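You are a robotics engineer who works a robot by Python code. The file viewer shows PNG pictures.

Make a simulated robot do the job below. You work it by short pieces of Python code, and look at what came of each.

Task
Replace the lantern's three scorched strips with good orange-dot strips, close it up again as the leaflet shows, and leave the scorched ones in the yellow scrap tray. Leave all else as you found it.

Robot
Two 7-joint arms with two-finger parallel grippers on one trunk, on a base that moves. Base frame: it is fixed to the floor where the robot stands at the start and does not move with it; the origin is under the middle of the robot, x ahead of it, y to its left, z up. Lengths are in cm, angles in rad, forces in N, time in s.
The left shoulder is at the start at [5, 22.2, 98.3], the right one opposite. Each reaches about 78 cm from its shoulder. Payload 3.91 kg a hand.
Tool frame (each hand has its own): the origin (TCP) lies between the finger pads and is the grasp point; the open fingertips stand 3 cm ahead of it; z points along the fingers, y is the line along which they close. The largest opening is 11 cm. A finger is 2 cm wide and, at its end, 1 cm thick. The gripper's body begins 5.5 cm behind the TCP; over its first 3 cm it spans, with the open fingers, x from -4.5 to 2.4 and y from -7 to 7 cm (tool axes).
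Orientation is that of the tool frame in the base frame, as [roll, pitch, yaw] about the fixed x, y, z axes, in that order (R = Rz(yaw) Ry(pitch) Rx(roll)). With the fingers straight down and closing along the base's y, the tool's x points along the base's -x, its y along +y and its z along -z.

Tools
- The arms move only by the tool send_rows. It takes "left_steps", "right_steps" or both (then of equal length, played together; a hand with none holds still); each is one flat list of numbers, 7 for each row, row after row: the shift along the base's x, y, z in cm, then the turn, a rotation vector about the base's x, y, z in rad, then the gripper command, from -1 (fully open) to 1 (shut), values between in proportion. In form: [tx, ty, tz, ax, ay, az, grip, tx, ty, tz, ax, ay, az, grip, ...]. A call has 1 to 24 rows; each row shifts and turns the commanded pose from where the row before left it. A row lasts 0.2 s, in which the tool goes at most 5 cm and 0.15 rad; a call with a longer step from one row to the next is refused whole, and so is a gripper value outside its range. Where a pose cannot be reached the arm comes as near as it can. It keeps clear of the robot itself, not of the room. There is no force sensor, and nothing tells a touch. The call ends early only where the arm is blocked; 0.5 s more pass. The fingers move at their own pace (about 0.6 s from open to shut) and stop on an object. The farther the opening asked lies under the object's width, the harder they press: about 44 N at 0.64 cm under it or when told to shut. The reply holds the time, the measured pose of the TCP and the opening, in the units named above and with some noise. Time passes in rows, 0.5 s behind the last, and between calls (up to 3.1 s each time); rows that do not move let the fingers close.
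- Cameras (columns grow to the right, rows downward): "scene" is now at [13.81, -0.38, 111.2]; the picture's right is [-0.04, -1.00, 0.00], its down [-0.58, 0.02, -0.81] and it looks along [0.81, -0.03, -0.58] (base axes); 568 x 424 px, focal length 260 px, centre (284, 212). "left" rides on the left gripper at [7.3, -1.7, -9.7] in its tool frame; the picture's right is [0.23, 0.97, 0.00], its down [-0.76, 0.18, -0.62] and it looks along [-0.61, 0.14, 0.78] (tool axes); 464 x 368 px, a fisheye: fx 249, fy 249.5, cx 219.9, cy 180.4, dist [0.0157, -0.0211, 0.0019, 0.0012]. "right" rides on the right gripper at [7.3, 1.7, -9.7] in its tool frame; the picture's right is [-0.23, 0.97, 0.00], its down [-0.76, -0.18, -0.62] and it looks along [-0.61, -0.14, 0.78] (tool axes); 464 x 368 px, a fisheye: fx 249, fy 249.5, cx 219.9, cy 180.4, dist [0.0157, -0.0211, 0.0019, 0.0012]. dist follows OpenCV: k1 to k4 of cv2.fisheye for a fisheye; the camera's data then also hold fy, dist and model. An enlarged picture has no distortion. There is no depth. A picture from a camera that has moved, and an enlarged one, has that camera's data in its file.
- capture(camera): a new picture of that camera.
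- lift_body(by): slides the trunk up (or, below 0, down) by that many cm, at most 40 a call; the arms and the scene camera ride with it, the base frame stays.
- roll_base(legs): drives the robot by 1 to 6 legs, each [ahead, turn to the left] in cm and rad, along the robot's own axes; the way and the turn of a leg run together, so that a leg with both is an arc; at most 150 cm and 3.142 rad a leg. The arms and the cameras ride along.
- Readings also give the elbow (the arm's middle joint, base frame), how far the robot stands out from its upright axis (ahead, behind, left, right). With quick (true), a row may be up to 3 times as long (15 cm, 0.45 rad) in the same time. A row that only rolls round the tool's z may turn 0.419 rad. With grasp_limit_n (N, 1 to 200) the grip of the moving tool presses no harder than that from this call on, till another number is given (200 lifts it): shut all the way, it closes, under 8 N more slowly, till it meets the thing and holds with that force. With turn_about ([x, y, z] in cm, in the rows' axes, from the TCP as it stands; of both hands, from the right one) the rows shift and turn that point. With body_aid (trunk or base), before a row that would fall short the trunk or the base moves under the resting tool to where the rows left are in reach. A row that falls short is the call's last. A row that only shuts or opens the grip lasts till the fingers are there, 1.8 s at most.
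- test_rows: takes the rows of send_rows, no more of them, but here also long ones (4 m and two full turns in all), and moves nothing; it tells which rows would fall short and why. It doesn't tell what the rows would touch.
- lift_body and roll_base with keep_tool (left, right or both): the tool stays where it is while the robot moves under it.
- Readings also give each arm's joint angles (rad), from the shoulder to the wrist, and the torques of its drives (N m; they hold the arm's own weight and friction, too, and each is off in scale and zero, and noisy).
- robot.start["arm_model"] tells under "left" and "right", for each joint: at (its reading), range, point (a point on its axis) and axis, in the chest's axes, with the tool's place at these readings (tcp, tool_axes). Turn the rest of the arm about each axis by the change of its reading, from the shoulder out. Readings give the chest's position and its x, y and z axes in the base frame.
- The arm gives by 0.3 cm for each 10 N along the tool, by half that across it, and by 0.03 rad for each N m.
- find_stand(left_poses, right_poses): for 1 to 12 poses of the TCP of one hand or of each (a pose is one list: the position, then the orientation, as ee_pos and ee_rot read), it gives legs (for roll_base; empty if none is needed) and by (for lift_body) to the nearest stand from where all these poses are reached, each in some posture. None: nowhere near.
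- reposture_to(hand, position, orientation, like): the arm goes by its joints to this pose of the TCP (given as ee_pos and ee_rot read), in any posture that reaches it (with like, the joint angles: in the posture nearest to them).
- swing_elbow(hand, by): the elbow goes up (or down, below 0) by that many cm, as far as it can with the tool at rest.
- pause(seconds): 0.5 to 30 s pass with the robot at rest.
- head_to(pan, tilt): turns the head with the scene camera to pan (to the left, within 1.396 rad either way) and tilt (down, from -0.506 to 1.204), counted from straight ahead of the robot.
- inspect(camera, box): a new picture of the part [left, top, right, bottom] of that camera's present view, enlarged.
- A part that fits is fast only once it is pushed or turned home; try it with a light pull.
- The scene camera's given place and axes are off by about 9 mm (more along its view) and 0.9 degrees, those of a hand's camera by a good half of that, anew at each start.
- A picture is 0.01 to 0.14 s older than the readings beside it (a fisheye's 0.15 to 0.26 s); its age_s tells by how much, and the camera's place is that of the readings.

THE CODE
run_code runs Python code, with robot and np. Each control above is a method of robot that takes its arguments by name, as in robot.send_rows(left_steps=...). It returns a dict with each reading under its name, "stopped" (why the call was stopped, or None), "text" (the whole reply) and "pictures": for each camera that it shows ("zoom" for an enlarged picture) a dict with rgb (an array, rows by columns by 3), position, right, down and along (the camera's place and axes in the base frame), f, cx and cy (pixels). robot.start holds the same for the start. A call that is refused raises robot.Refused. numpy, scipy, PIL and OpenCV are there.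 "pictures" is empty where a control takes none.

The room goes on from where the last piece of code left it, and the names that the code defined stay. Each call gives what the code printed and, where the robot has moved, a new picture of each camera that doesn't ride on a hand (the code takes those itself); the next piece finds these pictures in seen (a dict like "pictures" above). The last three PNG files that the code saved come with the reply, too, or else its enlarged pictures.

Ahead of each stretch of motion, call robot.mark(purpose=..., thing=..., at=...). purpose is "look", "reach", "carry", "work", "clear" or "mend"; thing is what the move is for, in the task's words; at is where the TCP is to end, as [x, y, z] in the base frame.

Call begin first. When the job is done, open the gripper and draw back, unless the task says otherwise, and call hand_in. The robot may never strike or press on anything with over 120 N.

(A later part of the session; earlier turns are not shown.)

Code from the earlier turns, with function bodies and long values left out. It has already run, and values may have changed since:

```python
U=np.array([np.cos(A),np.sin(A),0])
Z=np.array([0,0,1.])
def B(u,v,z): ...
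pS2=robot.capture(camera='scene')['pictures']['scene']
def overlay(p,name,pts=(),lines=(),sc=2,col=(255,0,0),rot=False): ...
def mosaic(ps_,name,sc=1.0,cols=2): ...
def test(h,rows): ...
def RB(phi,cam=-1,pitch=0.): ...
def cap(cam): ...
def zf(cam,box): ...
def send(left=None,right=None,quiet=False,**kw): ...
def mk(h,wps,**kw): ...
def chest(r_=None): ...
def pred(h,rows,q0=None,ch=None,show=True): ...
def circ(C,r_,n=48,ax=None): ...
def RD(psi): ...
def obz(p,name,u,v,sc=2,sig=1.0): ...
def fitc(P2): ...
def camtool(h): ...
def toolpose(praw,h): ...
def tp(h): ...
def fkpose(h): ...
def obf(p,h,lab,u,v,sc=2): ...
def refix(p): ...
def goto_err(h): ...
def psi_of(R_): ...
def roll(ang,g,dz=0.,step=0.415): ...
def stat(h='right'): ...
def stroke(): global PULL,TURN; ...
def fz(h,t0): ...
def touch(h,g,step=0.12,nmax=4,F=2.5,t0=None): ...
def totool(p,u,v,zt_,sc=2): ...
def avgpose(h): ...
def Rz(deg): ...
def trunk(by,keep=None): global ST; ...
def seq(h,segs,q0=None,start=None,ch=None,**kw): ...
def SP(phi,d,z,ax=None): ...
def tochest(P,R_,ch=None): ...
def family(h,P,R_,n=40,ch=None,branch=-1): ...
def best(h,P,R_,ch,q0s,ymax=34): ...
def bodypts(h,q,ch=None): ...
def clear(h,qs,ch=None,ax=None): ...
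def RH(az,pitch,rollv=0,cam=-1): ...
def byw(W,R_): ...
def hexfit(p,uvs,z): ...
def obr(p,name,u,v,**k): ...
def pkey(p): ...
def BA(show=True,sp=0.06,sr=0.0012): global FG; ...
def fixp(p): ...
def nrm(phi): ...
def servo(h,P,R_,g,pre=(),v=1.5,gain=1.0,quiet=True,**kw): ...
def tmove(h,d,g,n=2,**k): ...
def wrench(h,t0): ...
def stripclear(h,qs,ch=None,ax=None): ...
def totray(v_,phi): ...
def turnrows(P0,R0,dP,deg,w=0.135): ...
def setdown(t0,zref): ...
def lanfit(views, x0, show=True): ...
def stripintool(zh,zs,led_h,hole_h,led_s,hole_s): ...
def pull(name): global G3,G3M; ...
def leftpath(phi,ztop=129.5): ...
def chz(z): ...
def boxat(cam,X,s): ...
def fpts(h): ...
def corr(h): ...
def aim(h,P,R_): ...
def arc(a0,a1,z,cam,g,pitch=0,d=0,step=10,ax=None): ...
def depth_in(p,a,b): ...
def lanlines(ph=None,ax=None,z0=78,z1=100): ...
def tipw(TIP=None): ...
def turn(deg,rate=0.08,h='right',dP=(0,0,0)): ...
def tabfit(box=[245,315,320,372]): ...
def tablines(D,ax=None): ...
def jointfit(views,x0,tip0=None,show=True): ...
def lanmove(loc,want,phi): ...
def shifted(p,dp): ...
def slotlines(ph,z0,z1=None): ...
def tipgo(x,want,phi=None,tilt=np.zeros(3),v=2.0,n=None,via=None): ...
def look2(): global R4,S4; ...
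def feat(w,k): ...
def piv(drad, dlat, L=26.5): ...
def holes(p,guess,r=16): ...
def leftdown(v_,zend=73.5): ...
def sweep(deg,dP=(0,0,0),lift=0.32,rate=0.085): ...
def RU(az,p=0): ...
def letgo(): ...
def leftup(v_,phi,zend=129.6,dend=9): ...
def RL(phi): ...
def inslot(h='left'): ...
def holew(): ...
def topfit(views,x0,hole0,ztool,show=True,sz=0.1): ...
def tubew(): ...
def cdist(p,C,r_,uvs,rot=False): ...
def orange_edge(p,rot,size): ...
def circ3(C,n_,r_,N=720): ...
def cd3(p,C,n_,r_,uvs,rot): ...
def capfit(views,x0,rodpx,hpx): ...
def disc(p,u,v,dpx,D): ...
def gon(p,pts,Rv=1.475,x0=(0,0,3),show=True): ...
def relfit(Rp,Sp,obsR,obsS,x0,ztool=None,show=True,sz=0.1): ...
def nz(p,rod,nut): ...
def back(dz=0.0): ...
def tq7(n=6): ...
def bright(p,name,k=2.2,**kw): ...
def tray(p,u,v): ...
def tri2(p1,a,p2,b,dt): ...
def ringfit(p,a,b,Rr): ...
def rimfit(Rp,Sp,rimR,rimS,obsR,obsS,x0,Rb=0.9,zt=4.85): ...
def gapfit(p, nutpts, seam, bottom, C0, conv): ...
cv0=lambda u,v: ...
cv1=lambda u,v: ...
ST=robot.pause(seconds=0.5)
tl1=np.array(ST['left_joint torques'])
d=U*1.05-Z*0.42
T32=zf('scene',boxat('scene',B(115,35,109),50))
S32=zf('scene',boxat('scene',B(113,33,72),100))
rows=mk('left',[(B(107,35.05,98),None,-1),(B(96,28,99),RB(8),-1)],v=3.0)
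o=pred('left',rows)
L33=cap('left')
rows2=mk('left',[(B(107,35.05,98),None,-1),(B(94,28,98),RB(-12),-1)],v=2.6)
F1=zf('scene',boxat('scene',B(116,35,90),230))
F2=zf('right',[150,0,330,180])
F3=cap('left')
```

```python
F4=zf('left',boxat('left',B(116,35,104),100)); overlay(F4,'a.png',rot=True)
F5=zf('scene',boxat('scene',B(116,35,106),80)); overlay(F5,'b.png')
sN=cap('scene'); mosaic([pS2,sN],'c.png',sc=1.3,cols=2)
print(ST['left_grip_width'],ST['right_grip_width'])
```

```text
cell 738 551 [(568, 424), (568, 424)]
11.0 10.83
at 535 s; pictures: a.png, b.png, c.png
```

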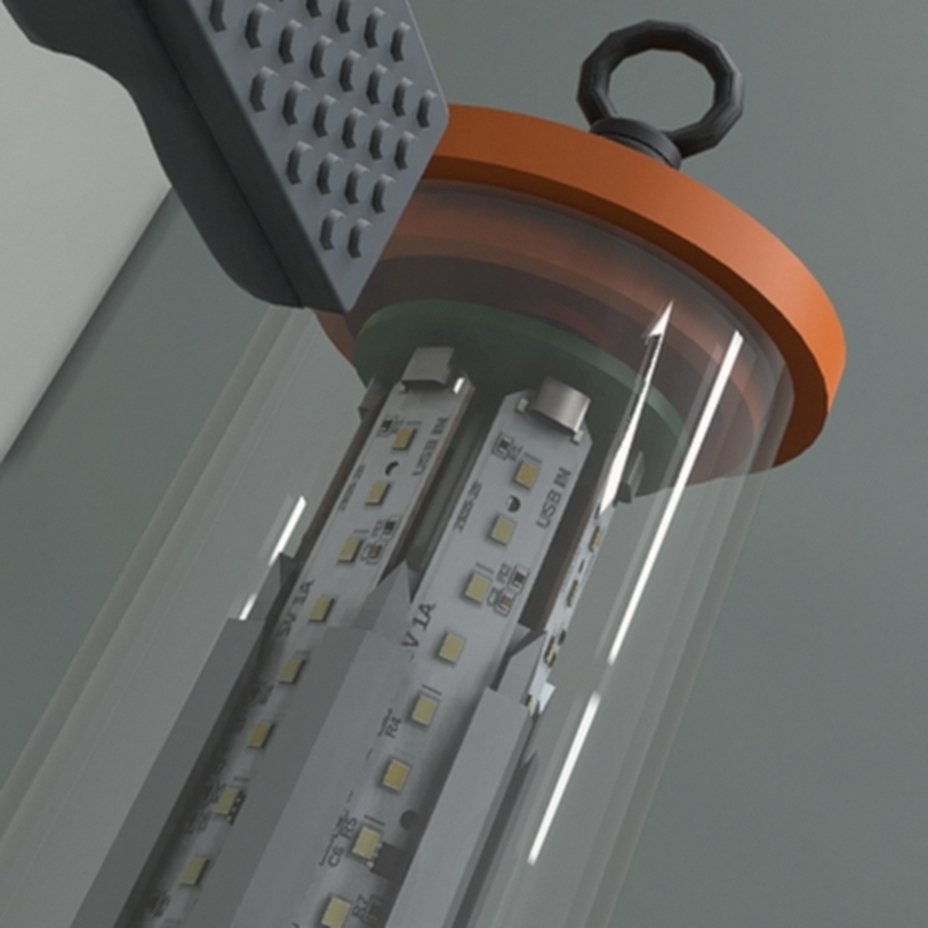

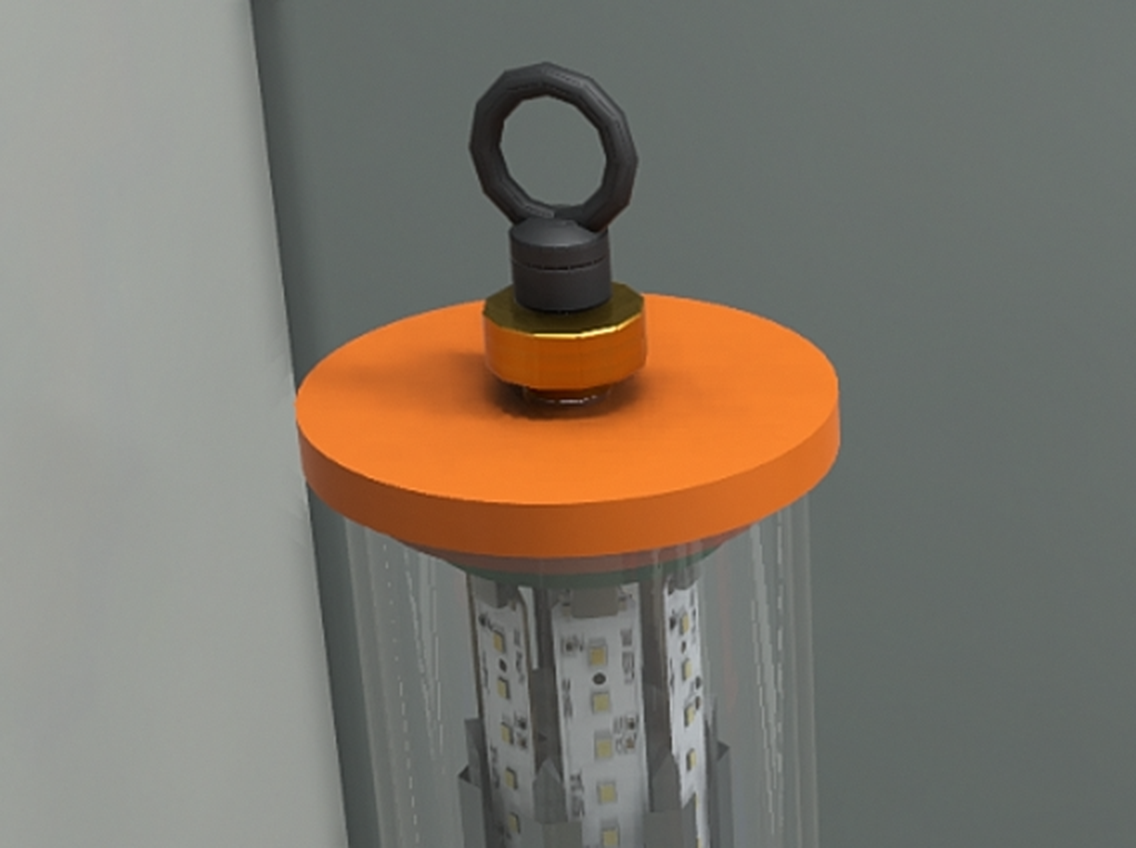

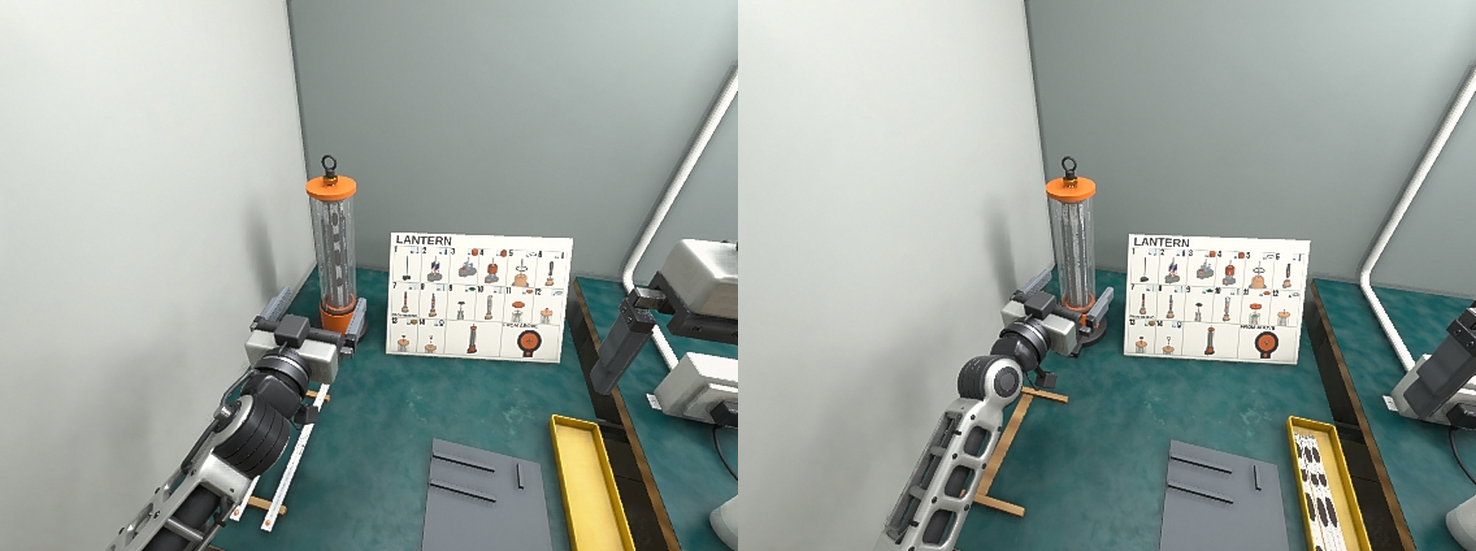

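Request:
hand_in()

```text
Handed in.
```

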